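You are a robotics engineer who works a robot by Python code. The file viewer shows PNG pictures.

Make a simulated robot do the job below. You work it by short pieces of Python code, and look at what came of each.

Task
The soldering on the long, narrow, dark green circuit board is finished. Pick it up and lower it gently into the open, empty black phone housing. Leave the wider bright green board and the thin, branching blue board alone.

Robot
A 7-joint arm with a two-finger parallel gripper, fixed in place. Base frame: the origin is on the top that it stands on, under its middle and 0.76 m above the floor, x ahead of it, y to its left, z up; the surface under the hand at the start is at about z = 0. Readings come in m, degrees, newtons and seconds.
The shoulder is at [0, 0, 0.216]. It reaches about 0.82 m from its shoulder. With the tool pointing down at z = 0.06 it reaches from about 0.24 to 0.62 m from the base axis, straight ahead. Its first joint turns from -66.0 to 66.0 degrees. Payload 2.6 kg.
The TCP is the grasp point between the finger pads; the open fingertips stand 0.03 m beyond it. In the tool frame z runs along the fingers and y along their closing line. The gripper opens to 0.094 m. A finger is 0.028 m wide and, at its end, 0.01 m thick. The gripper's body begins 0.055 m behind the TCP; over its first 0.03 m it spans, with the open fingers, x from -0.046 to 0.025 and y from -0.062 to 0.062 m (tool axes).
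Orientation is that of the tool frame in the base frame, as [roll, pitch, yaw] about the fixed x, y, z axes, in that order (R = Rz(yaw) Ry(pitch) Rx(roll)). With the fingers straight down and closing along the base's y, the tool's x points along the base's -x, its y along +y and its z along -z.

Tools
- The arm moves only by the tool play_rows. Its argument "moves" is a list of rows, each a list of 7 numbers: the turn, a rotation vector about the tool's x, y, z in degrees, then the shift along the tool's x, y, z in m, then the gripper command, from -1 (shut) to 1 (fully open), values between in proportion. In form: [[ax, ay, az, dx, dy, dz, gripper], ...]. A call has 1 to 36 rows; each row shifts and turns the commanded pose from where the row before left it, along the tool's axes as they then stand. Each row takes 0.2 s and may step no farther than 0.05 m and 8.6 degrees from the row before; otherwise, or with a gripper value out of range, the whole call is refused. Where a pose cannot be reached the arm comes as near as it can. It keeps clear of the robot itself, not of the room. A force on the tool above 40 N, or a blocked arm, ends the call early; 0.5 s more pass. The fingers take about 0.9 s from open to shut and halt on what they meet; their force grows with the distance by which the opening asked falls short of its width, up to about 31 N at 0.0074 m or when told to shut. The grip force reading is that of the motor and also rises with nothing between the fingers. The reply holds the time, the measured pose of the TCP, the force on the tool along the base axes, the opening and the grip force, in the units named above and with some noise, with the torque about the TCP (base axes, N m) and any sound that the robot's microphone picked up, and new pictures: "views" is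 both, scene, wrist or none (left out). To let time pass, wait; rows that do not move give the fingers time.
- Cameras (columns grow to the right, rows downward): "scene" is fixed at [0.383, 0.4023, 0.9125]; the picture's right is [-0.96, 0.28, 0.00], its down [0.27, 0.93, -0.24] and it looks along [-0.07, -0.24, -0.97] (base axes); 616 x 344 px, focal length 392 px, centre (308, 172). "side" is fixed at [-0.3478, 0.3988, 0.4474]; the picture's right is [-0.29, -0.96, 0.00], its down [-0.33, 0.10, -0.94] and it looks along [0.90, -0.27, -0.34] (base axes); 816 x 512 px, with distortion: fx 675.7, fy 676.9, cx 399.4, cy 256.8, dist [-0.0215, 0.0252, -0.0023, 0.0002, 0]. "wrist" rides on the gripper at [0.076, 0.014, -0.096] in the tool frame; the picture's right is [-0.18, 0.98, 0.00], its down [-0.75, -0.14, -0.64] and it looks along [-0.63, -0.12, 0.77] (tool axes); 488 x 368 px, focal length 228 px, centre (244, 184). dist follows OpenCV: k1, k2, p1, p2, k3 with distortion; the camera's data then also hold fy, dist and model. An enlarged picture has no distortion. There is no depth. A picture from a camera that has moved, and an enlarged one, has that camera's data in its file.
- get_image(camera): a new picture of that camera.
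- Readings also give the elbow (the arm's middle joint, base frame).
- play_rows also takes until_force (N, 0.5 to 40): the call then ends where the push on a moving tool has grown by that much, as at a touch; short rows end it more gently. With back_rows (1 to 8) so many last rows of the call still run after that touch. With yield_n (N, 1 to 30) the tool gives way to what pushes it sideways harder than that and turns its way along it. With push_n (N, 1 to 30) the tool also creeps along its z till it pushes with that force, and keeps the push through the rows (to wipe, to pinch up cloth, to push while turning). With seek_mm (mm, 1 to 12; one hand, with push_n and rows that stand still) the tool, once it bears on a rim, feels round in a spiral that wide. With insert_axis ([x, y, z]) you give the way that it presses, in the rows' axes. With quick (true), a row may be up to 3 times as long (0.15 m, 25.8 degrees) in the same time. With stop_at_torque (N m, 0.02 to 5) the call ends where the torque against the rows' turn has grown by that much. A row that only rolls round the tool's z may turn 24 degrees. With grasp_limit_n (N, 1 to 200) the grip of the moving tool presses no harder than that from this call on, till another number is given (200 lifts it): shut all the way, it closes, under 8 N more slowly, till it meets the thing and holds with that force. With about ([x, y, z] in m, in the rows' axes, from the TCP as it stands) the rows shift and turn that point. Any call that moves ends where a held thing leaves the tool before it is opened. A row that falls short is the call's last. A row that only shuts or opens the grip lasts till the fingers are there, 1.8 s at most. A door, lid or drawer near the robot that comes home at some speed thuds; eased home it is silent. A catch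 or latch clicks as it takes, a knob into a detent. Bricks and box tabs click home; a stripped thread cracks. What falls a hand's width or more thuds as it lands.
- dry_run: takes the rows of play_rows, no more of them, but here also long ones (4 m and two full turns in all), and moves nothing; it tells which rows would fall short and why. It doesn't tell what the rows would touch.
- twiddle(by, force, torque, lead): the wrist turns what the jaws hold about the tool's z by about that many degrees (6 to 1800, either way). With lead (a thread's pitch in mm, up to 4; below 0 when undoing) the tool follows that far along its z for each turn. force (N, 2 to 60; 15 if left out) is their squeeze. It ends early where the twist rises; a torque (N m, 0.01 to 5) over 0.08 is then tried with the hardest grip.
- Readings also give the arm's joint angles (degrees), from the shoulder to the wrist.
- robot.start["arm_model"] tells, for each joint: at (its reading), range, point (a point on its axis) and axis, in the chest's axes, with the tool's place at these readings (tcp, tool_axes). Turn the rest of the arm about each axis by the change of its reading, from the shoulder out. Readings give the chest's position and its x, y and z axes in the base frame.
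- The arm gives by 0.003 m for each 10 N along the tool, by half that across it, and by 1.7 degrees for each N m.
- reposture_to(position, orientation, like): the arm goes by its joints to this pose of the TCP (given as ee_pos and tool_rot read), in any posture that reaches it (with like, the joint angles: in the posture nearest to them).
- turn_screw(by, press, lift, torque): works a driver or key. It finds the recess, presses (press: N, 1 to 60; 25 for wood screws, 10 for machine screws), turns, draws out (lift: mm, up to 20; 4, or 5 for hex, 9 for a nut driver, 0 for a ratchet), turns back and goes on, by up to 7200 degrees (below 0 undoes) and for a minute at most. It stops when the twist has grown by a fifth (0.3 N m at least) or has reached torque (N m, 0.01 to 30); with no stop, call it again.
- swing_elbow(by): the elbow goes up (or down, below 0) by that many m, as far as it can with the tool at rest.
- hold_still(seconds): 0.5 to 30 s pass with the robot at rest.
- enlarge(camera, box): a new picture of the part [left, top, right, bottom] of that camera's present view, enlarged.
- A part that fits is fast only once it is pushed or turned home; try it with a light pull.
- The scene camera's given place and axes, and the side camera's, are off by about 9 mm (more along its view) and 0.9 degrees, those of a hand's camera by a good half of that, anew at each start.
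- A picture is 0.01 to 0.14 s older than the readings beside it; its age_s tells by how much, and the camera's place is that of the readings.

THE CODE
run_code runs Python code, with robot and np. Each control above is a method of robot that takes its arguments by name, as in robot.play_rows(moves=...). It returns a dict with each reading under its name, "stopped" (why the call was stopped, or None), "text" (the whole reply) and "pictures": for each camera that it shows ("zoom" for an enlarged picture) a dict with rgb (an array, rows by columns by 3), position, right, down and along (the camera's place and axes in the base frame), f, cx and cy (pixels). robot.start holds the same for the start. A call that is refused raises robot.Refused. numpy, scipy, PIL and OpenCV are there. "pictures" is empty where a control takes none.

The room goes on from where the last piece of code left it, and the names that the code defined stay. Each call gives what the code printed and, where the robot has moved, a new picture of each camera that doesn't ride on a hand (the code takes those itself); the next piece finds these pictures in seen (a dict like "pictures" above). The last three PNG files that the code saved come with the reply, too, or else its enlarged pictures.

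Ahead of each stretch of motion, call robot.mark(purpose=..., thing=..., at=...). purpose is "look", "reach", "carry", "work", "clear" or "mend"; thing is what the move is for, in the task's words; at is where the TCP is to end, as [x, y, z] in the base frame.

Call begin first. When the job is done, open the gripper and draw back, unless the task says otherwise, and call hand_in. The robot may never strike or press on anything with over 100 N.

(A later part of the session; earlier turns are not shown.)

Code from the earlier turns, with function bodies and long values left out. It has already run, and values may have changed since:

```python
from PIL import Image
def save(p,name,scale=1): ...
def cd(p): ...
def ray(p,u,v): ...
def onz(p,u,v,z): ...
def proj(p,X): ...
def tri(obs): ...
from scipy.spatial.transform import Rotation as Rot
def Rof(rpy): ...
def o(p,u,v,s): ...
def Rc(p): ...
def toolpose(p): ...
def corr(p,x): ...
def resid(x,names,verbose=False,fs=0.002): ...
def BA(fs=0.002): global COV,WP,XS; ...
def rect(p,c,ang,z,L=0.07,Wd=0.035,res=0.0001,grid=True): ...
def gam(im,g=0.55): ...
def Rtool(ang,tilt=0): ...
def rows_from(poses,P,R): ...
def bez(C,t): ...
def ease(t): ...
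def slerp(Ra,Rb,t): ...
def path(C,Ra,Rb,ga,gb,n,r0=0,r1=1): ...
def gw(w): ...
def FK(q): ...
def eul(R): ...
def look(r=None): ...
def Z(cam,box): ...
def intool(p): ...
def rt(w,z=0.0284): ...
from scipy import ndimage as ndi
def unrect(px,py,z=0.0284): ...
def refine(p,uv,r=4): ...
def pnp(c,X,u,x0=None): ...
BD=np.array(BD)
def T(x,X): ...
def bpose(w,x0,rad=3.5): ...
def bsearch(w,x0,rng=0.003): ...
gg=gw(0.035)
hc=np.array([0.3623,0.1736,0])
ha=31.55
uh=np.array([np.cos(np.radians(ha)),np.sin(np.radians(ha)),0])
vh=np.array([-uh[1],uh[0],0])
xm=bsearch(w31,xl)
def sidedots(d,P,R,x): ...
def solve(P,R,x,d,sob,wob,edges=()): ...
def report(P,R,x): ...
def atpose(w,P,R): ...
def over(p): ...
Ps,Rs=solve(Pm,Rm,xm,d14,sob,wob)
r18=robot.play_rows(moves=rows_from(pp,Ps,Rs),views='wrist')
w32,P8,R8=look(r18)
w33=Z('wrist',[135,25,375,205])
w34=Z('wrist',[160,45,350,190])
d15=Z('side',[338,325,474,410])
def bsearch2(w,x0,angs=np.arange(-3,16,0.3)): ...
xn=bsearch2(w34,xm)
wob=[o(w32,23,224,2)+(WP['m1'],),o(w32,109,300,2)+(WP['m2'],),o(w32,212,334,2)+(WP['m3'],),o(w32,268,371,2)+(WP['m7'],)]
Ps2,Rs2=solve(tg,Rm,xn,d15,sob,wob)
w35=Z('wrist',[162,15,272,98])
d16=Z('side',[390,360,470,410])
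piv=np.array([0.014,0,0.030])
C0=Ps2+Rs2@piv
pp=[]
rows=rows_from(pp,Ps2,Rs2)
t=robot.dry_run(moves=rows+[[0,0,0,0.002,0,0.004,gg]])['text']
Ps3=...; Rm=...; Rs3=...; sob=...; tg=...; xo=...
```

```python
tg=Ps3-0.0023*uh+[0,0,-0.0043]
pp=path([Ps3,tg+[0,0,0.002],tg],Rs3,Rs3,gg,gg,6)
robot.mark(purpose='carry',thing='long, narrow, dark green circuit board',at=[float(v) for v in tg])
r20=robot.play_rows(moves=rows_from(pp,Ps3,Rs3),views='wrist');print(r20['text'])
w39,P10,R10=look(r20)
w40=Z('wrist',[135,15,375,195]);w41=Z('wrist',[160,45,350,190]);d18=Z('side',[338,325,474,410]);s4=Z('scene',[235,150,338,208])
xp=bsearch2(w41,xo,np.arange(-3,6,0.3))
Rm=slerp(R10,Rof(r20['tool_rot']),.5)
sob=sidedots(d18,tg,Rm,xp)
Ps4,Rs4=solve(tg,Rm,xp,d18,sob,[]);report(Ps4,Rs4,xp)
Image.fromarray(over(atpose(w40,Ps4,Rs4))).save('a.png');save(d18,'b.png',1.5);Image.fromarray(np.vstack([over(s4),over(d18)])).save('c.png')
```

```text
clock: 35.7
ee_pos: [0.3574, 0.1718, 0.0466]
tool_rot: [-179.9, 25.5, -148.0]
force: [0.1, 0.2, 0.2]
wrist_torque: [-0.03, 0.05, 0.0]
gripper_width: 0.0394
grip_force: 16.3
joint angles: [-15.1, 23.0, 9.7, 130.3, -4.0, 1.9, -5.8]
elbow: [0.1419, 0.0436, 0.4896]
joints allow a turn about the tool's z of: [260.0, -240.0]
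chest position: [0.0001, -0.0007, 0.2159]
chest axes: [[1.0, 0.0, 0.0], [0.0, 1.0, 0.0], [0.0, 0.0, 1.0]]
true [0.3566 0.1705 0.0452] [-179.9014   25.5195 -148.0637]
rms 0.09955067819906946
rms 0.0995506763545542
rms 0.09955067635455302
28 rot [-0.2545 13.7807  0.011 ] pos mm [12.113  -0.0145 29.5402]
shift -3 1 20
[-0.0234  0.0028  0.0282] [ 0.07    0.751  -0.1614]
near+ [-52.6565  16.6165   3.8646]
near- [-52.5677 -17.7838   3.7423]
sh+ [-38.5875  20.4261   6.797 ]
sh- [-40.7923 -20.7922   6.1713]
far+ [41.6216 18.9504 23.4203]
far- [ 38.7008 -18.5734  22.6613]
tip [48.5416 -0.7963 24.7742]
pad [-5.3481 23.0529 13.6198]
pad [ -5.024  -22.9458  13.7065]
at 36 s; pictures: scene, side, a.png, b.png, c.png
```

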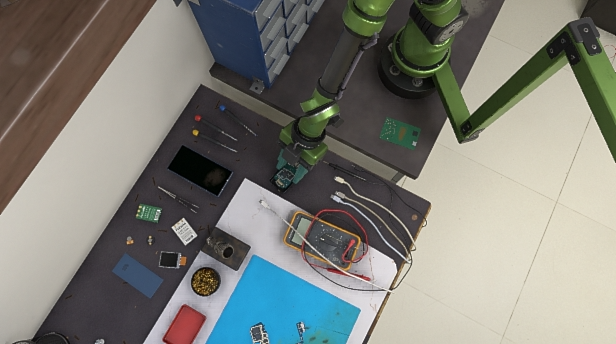

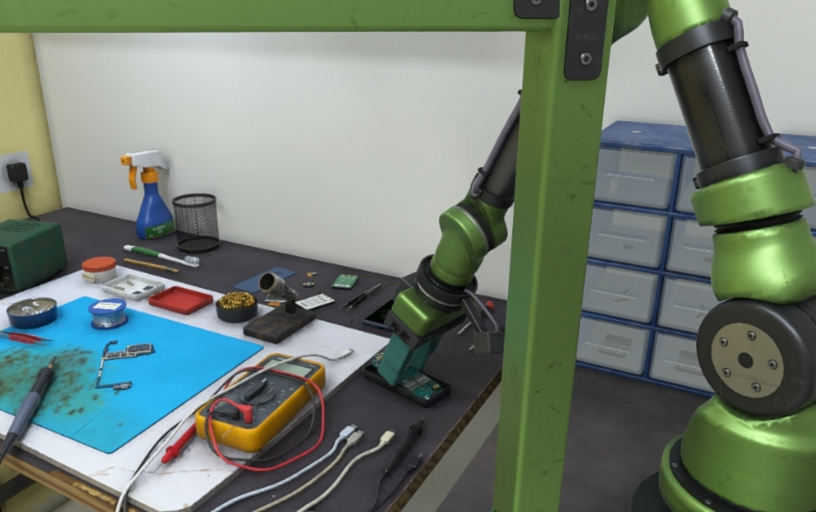

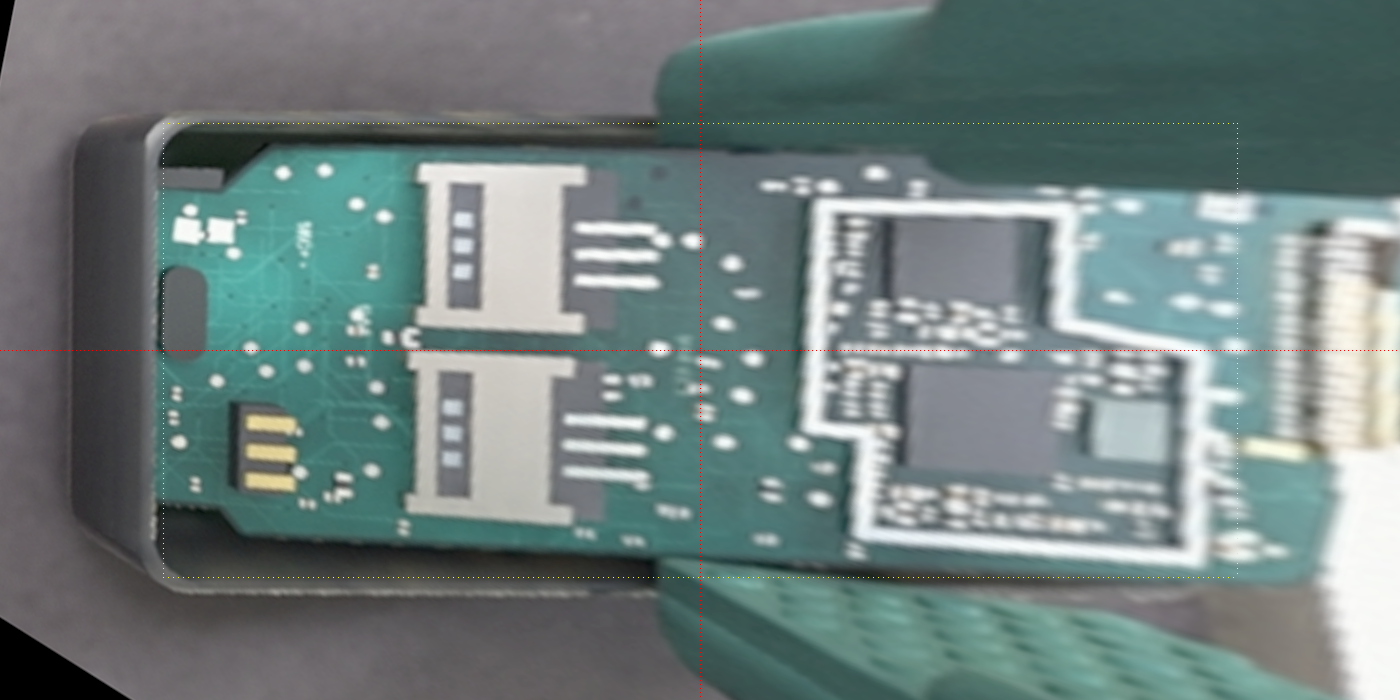

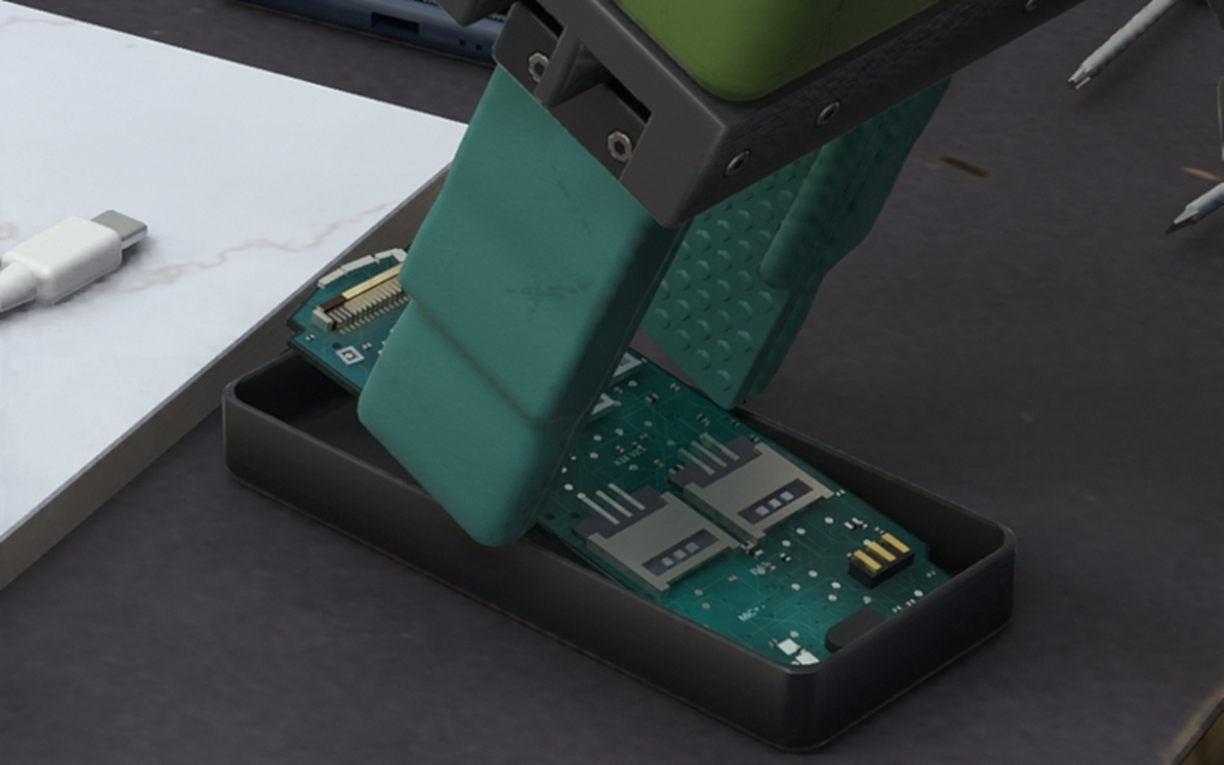

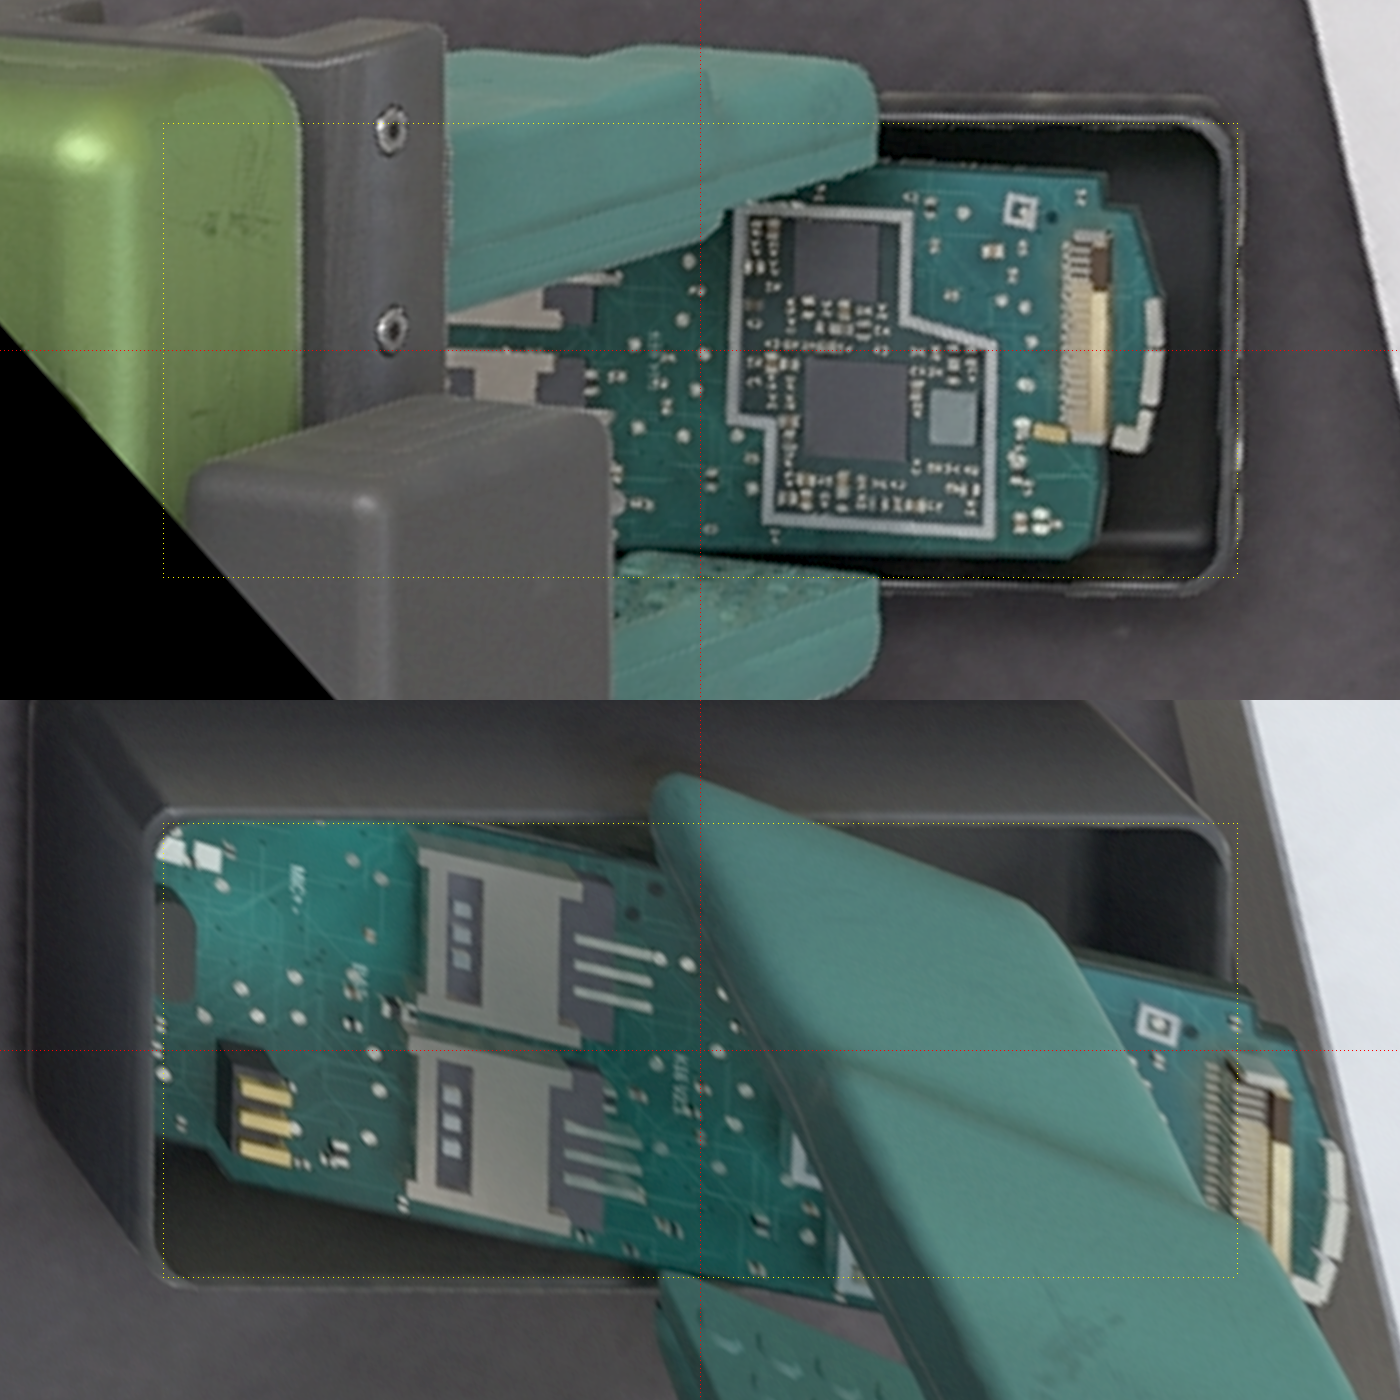

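```python
g3=gw(0.046)
Pup=Ps4+[0,0,0.11]-0.02*uh
robot.mark(purpose='clear',thing='long, narrow, dark green circuit board',at=[float(v) for v in Pup])
r21=robot.play_rows(moves=[[0,0,0,0,0,0,g3],[0,0,0,0,0,0,g3]],views='wrist');print(r21['text'])
w42=Z('wrist',[135,15,375,195]);d19=Z('side',[338,325,474,410]);s5=Z('scene',[235,150,338,208])
save(w42,'a.png',2.5);save(d19,'b.png',1.5);Image.fromarray(over(s5)).save('c.png')
```

```text
clock: 36.5
ee_pos: [0.3572, 0.1717, 0.0464]
tool_rot: [-179.9, 25.5, -148.0]
force: [0.0, -0.1, -1.2]
mean force: [-0.17, 0.24, 0.22]
wrist_torque: [0.01, 0.04, 0.02]
gripper_width: 0.0463
grip_force: 0.0
joint angles: [-15.1, 23.0, 9.7, 130.3, -4.0, 1.9, -5.8]
elbow: [0.1419, 0.0436, 0.4896]
joints allow a turn about the tool's z of: [260.0, -240.0]
chest position: [0.0001, -0.0007, 0.2159]
chest axes: [[1.0, 0.0, 0.0], [0.0, 1.0, 0.0], [0.0, 0.0, 1.0]]
at 37 s; pictures: scene, side, a.png, b.png, c.png
```

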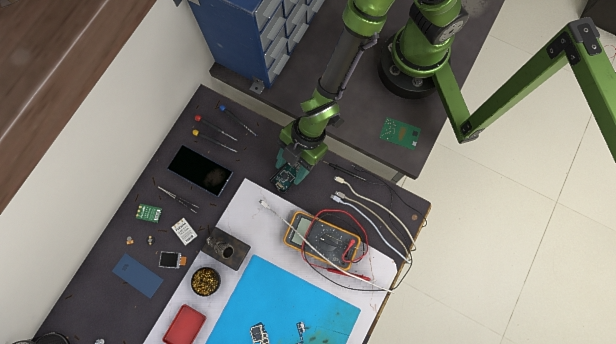

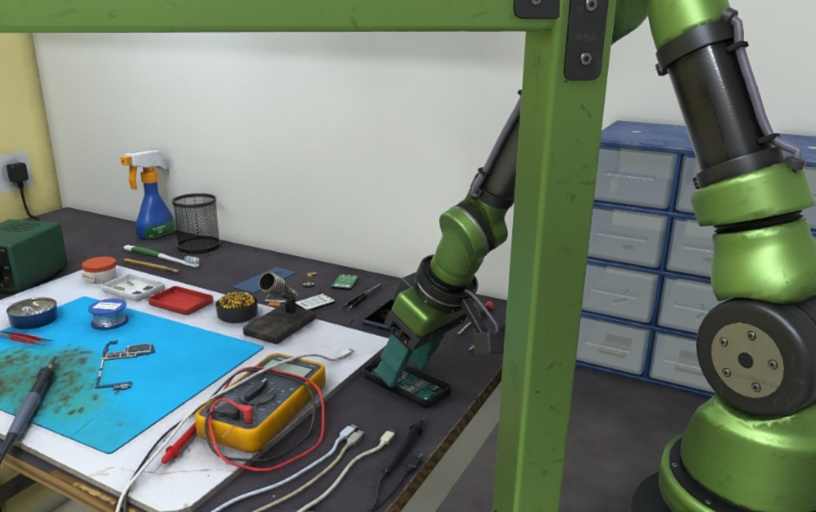

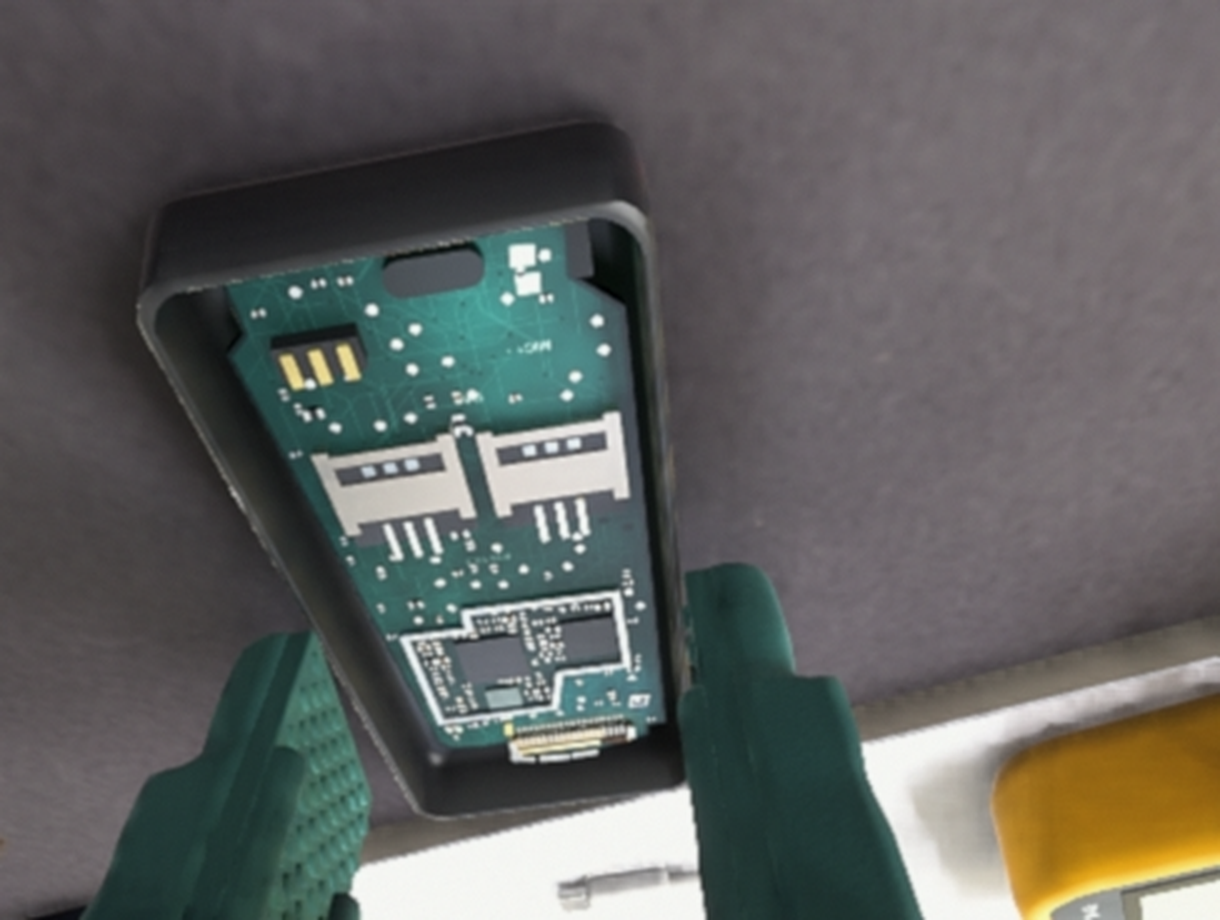

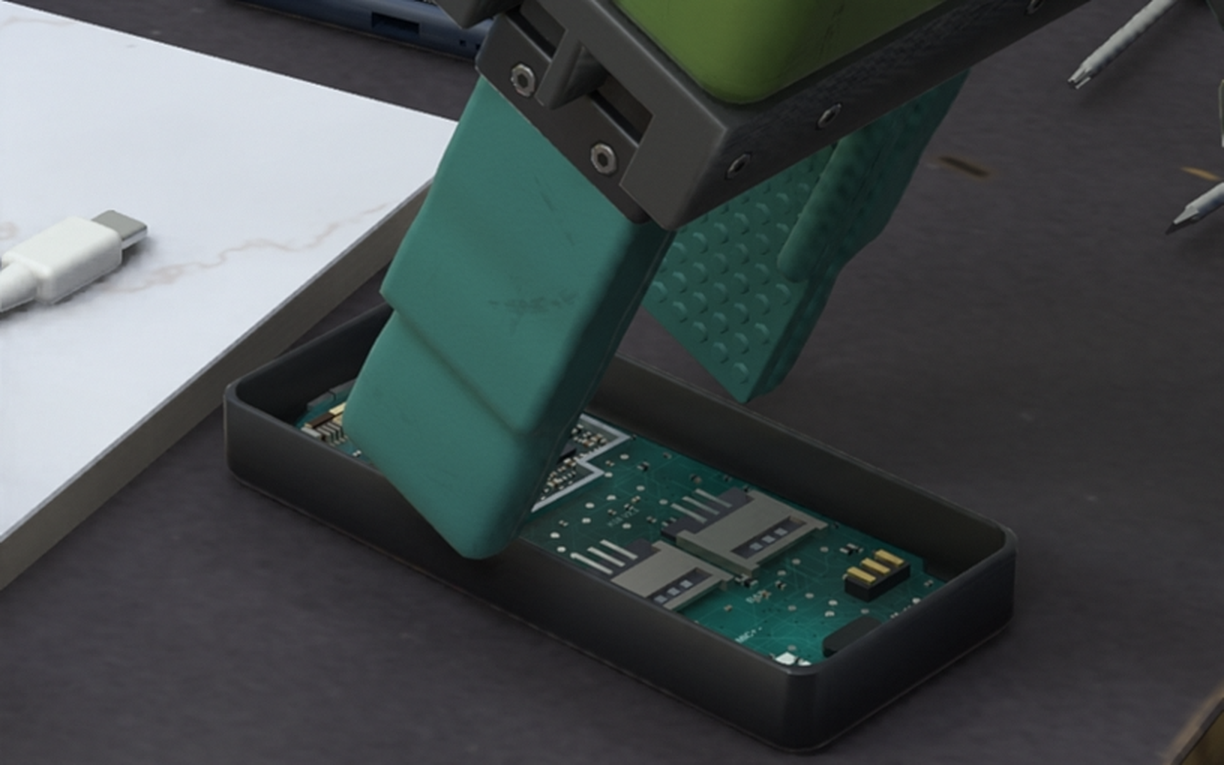

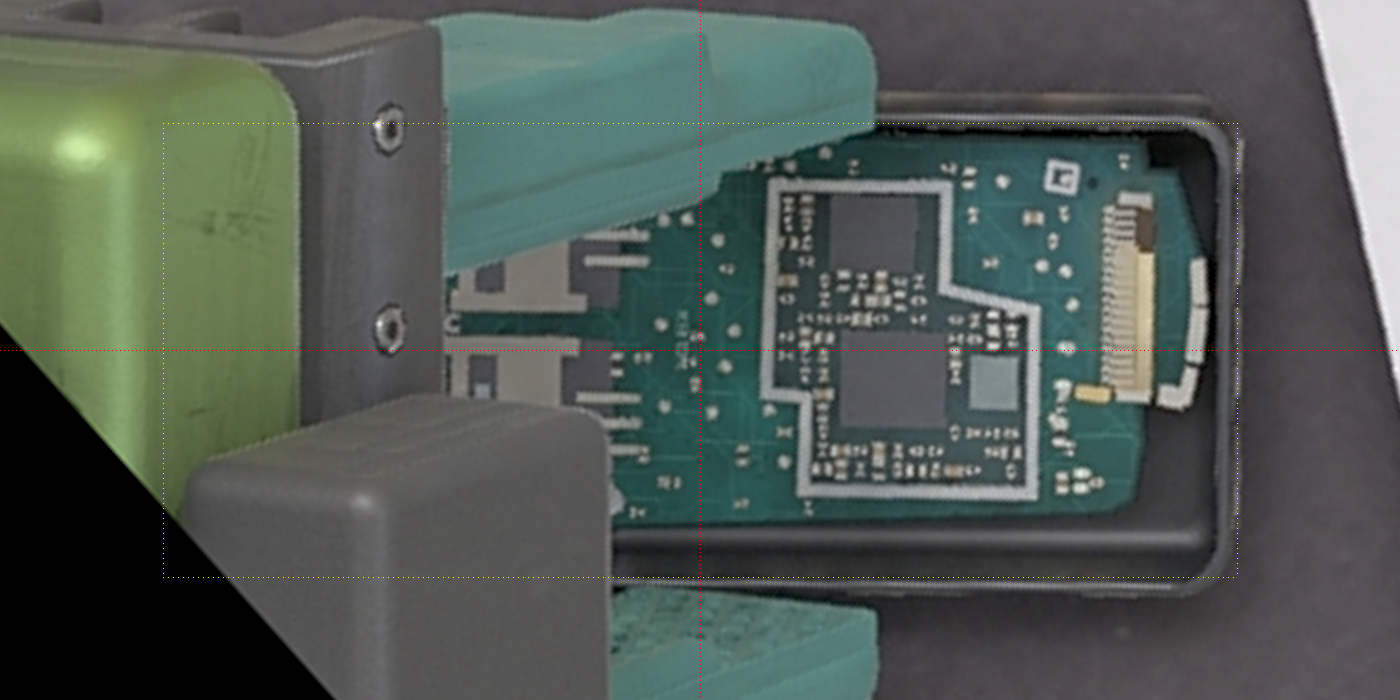

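```python
w43=Z('wrist',[160,45,350,190])
Rb0=Rtool(ha);Pb0=hc-0.0027*uh+[0,0,0.0045]
x0=np.r_[Rot.from_matrix(Rs4.T@Rb0).as_rotvec(),Rs4.T@(Pb0-Ps4)]
c=corr(intool(w42),XS)
idx={1:(597,321),0:(604,350),2:(567,395),3:(575,376),12:(335,427),28:(295,292),25:(640,605),19:(383,608),13:(568,566)}
x0=pnp(c,BD[list(idx)],np.array(list(idx.values()))/2.5,x0)
xq=bpose(w43,x0,3);report(Ps4,Rs4,xq)
```

```text
rms 3.408922989340026
rms 0.7901777597573992
rms 0.10407820120093346
rms 0.10399002411753566
27 rot [-0.317  25.5639  0.016 ] pos mm [15.1413  0.0018 39.0505]
near+ [-52.6574  16.6047   4.1543]
near- [-52.5828 -17.7955   4.0331]
sh+ [-38.2874  20.4196   4.15  ]
sh- [-40.5585 -20.7996   4.0078]
far+ [43.6267 18.9737  4.0442]
far- [ 40.6261 -18.5512   3.9159]
tip [50.6845 -0.7704  3.9661]
pad [-5.3481 23.0529 13.6198]
pad [ -5.024  -22.9458  13.7065]
at 37 s; pictures: 135_zoom.png
```

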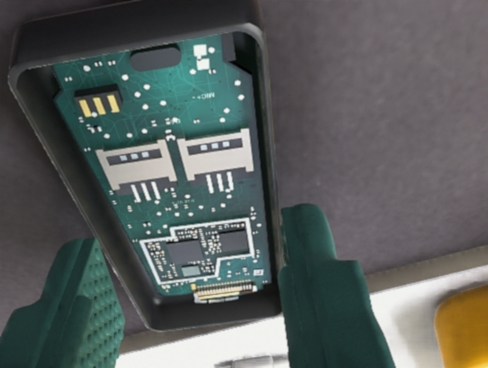

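```python
Rup=Rs4@Rot.from_rotvec([0,np.radians(10),0]).as_matrix()
pp=path([Ps4,Ps4+[0,0,0.06],Pup],Rs4,Rup,g3,1,8,0.2,1)
rows=rows_from(pp,Ps4,Rs4)
t=robot.dry_run(moves=rows)['text'];print(t)
if t.startswith('every'):
    robot.mark(purpose='clear',thing='long, narrow, dark green circuit board',at=[float(v) for v in Pup])
    r22=robot.play_rows(moves=rows,views='wrist');print(r22['text'])
    d20=Z('side',[338,325,474,410]);s6=Z('scene',[235,140,345,205])
    save(d20,'a.png',1.5);save(s6,'b.png',2)
```

```text
every row is in reach
clock: 38.6
ee_pos: [0.3423, 0.16, 0.1578]
tool_rot: [-179.9, 15.2, -147.9]
force: [0.8, 0.0, 0.2]
wrist_torque: [0.01, -0.01, -0.03]
gripper_width: 0.094
grip_force: 0.0
joint angles: [-10.9, 7.0, 14.2, 121.5, -11.0, 42.5, -18.2]
elbow: [0.0629, 0.0211, 0.5196]
joints allow a turn about the tool's z of: [190.0, -160.0]
chest position: [0.0001, -0.0007, 0.2159]
chest axes: [[1.0, 0.0, 0.0], [0.0, 1.0, 0.0], [0.0, 0.0, 1.0]]
at 39 s; pictures: scene, side, a.png, b.png
```

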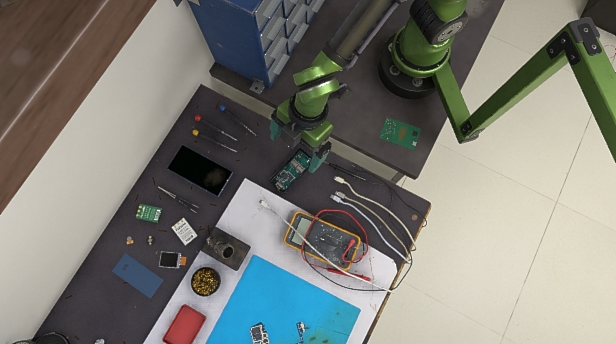

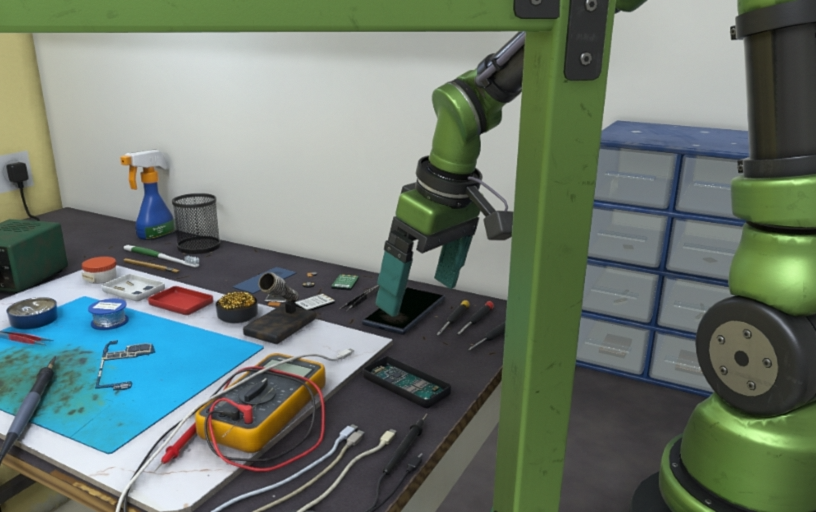

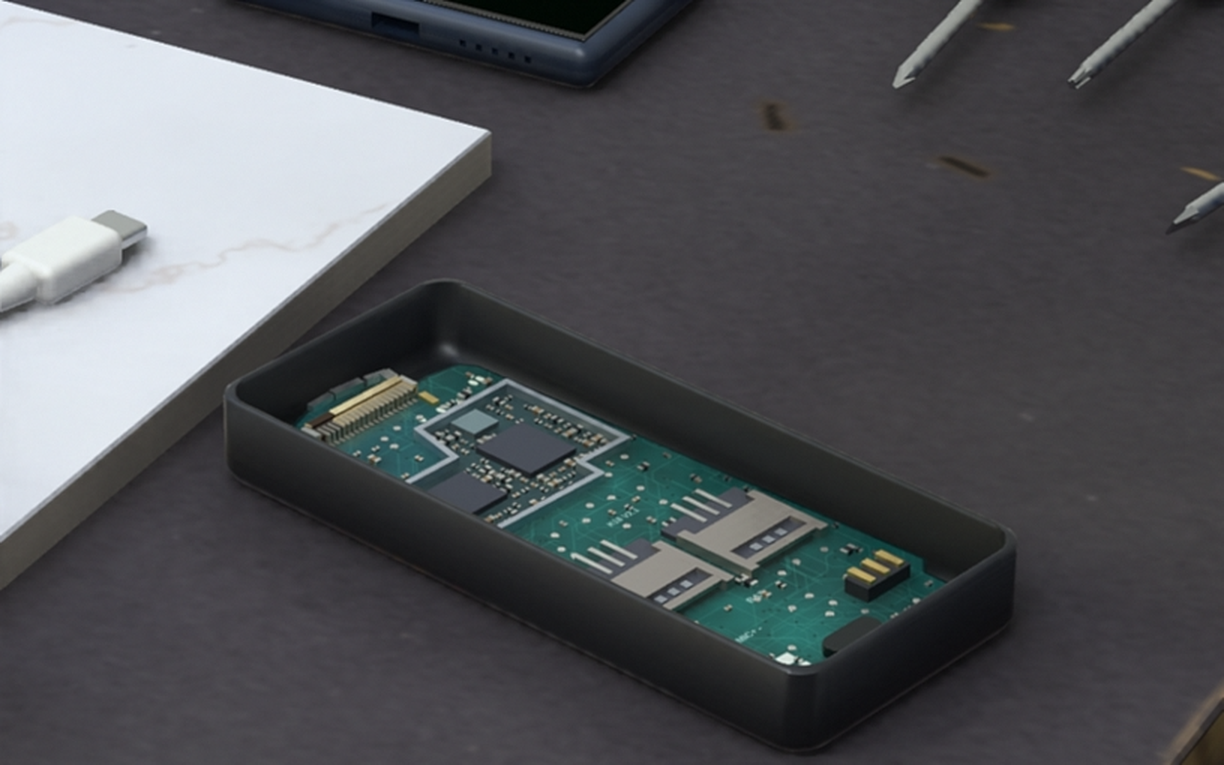

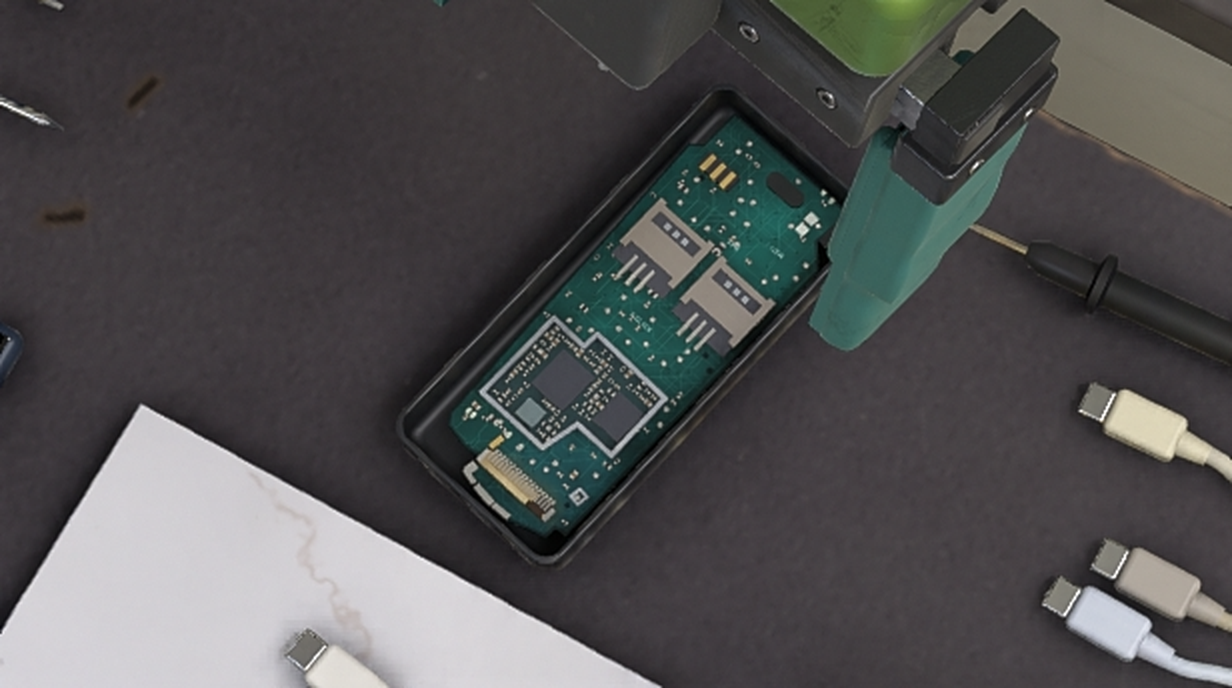

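Request:
hand_in()

```text
Handed in.
```

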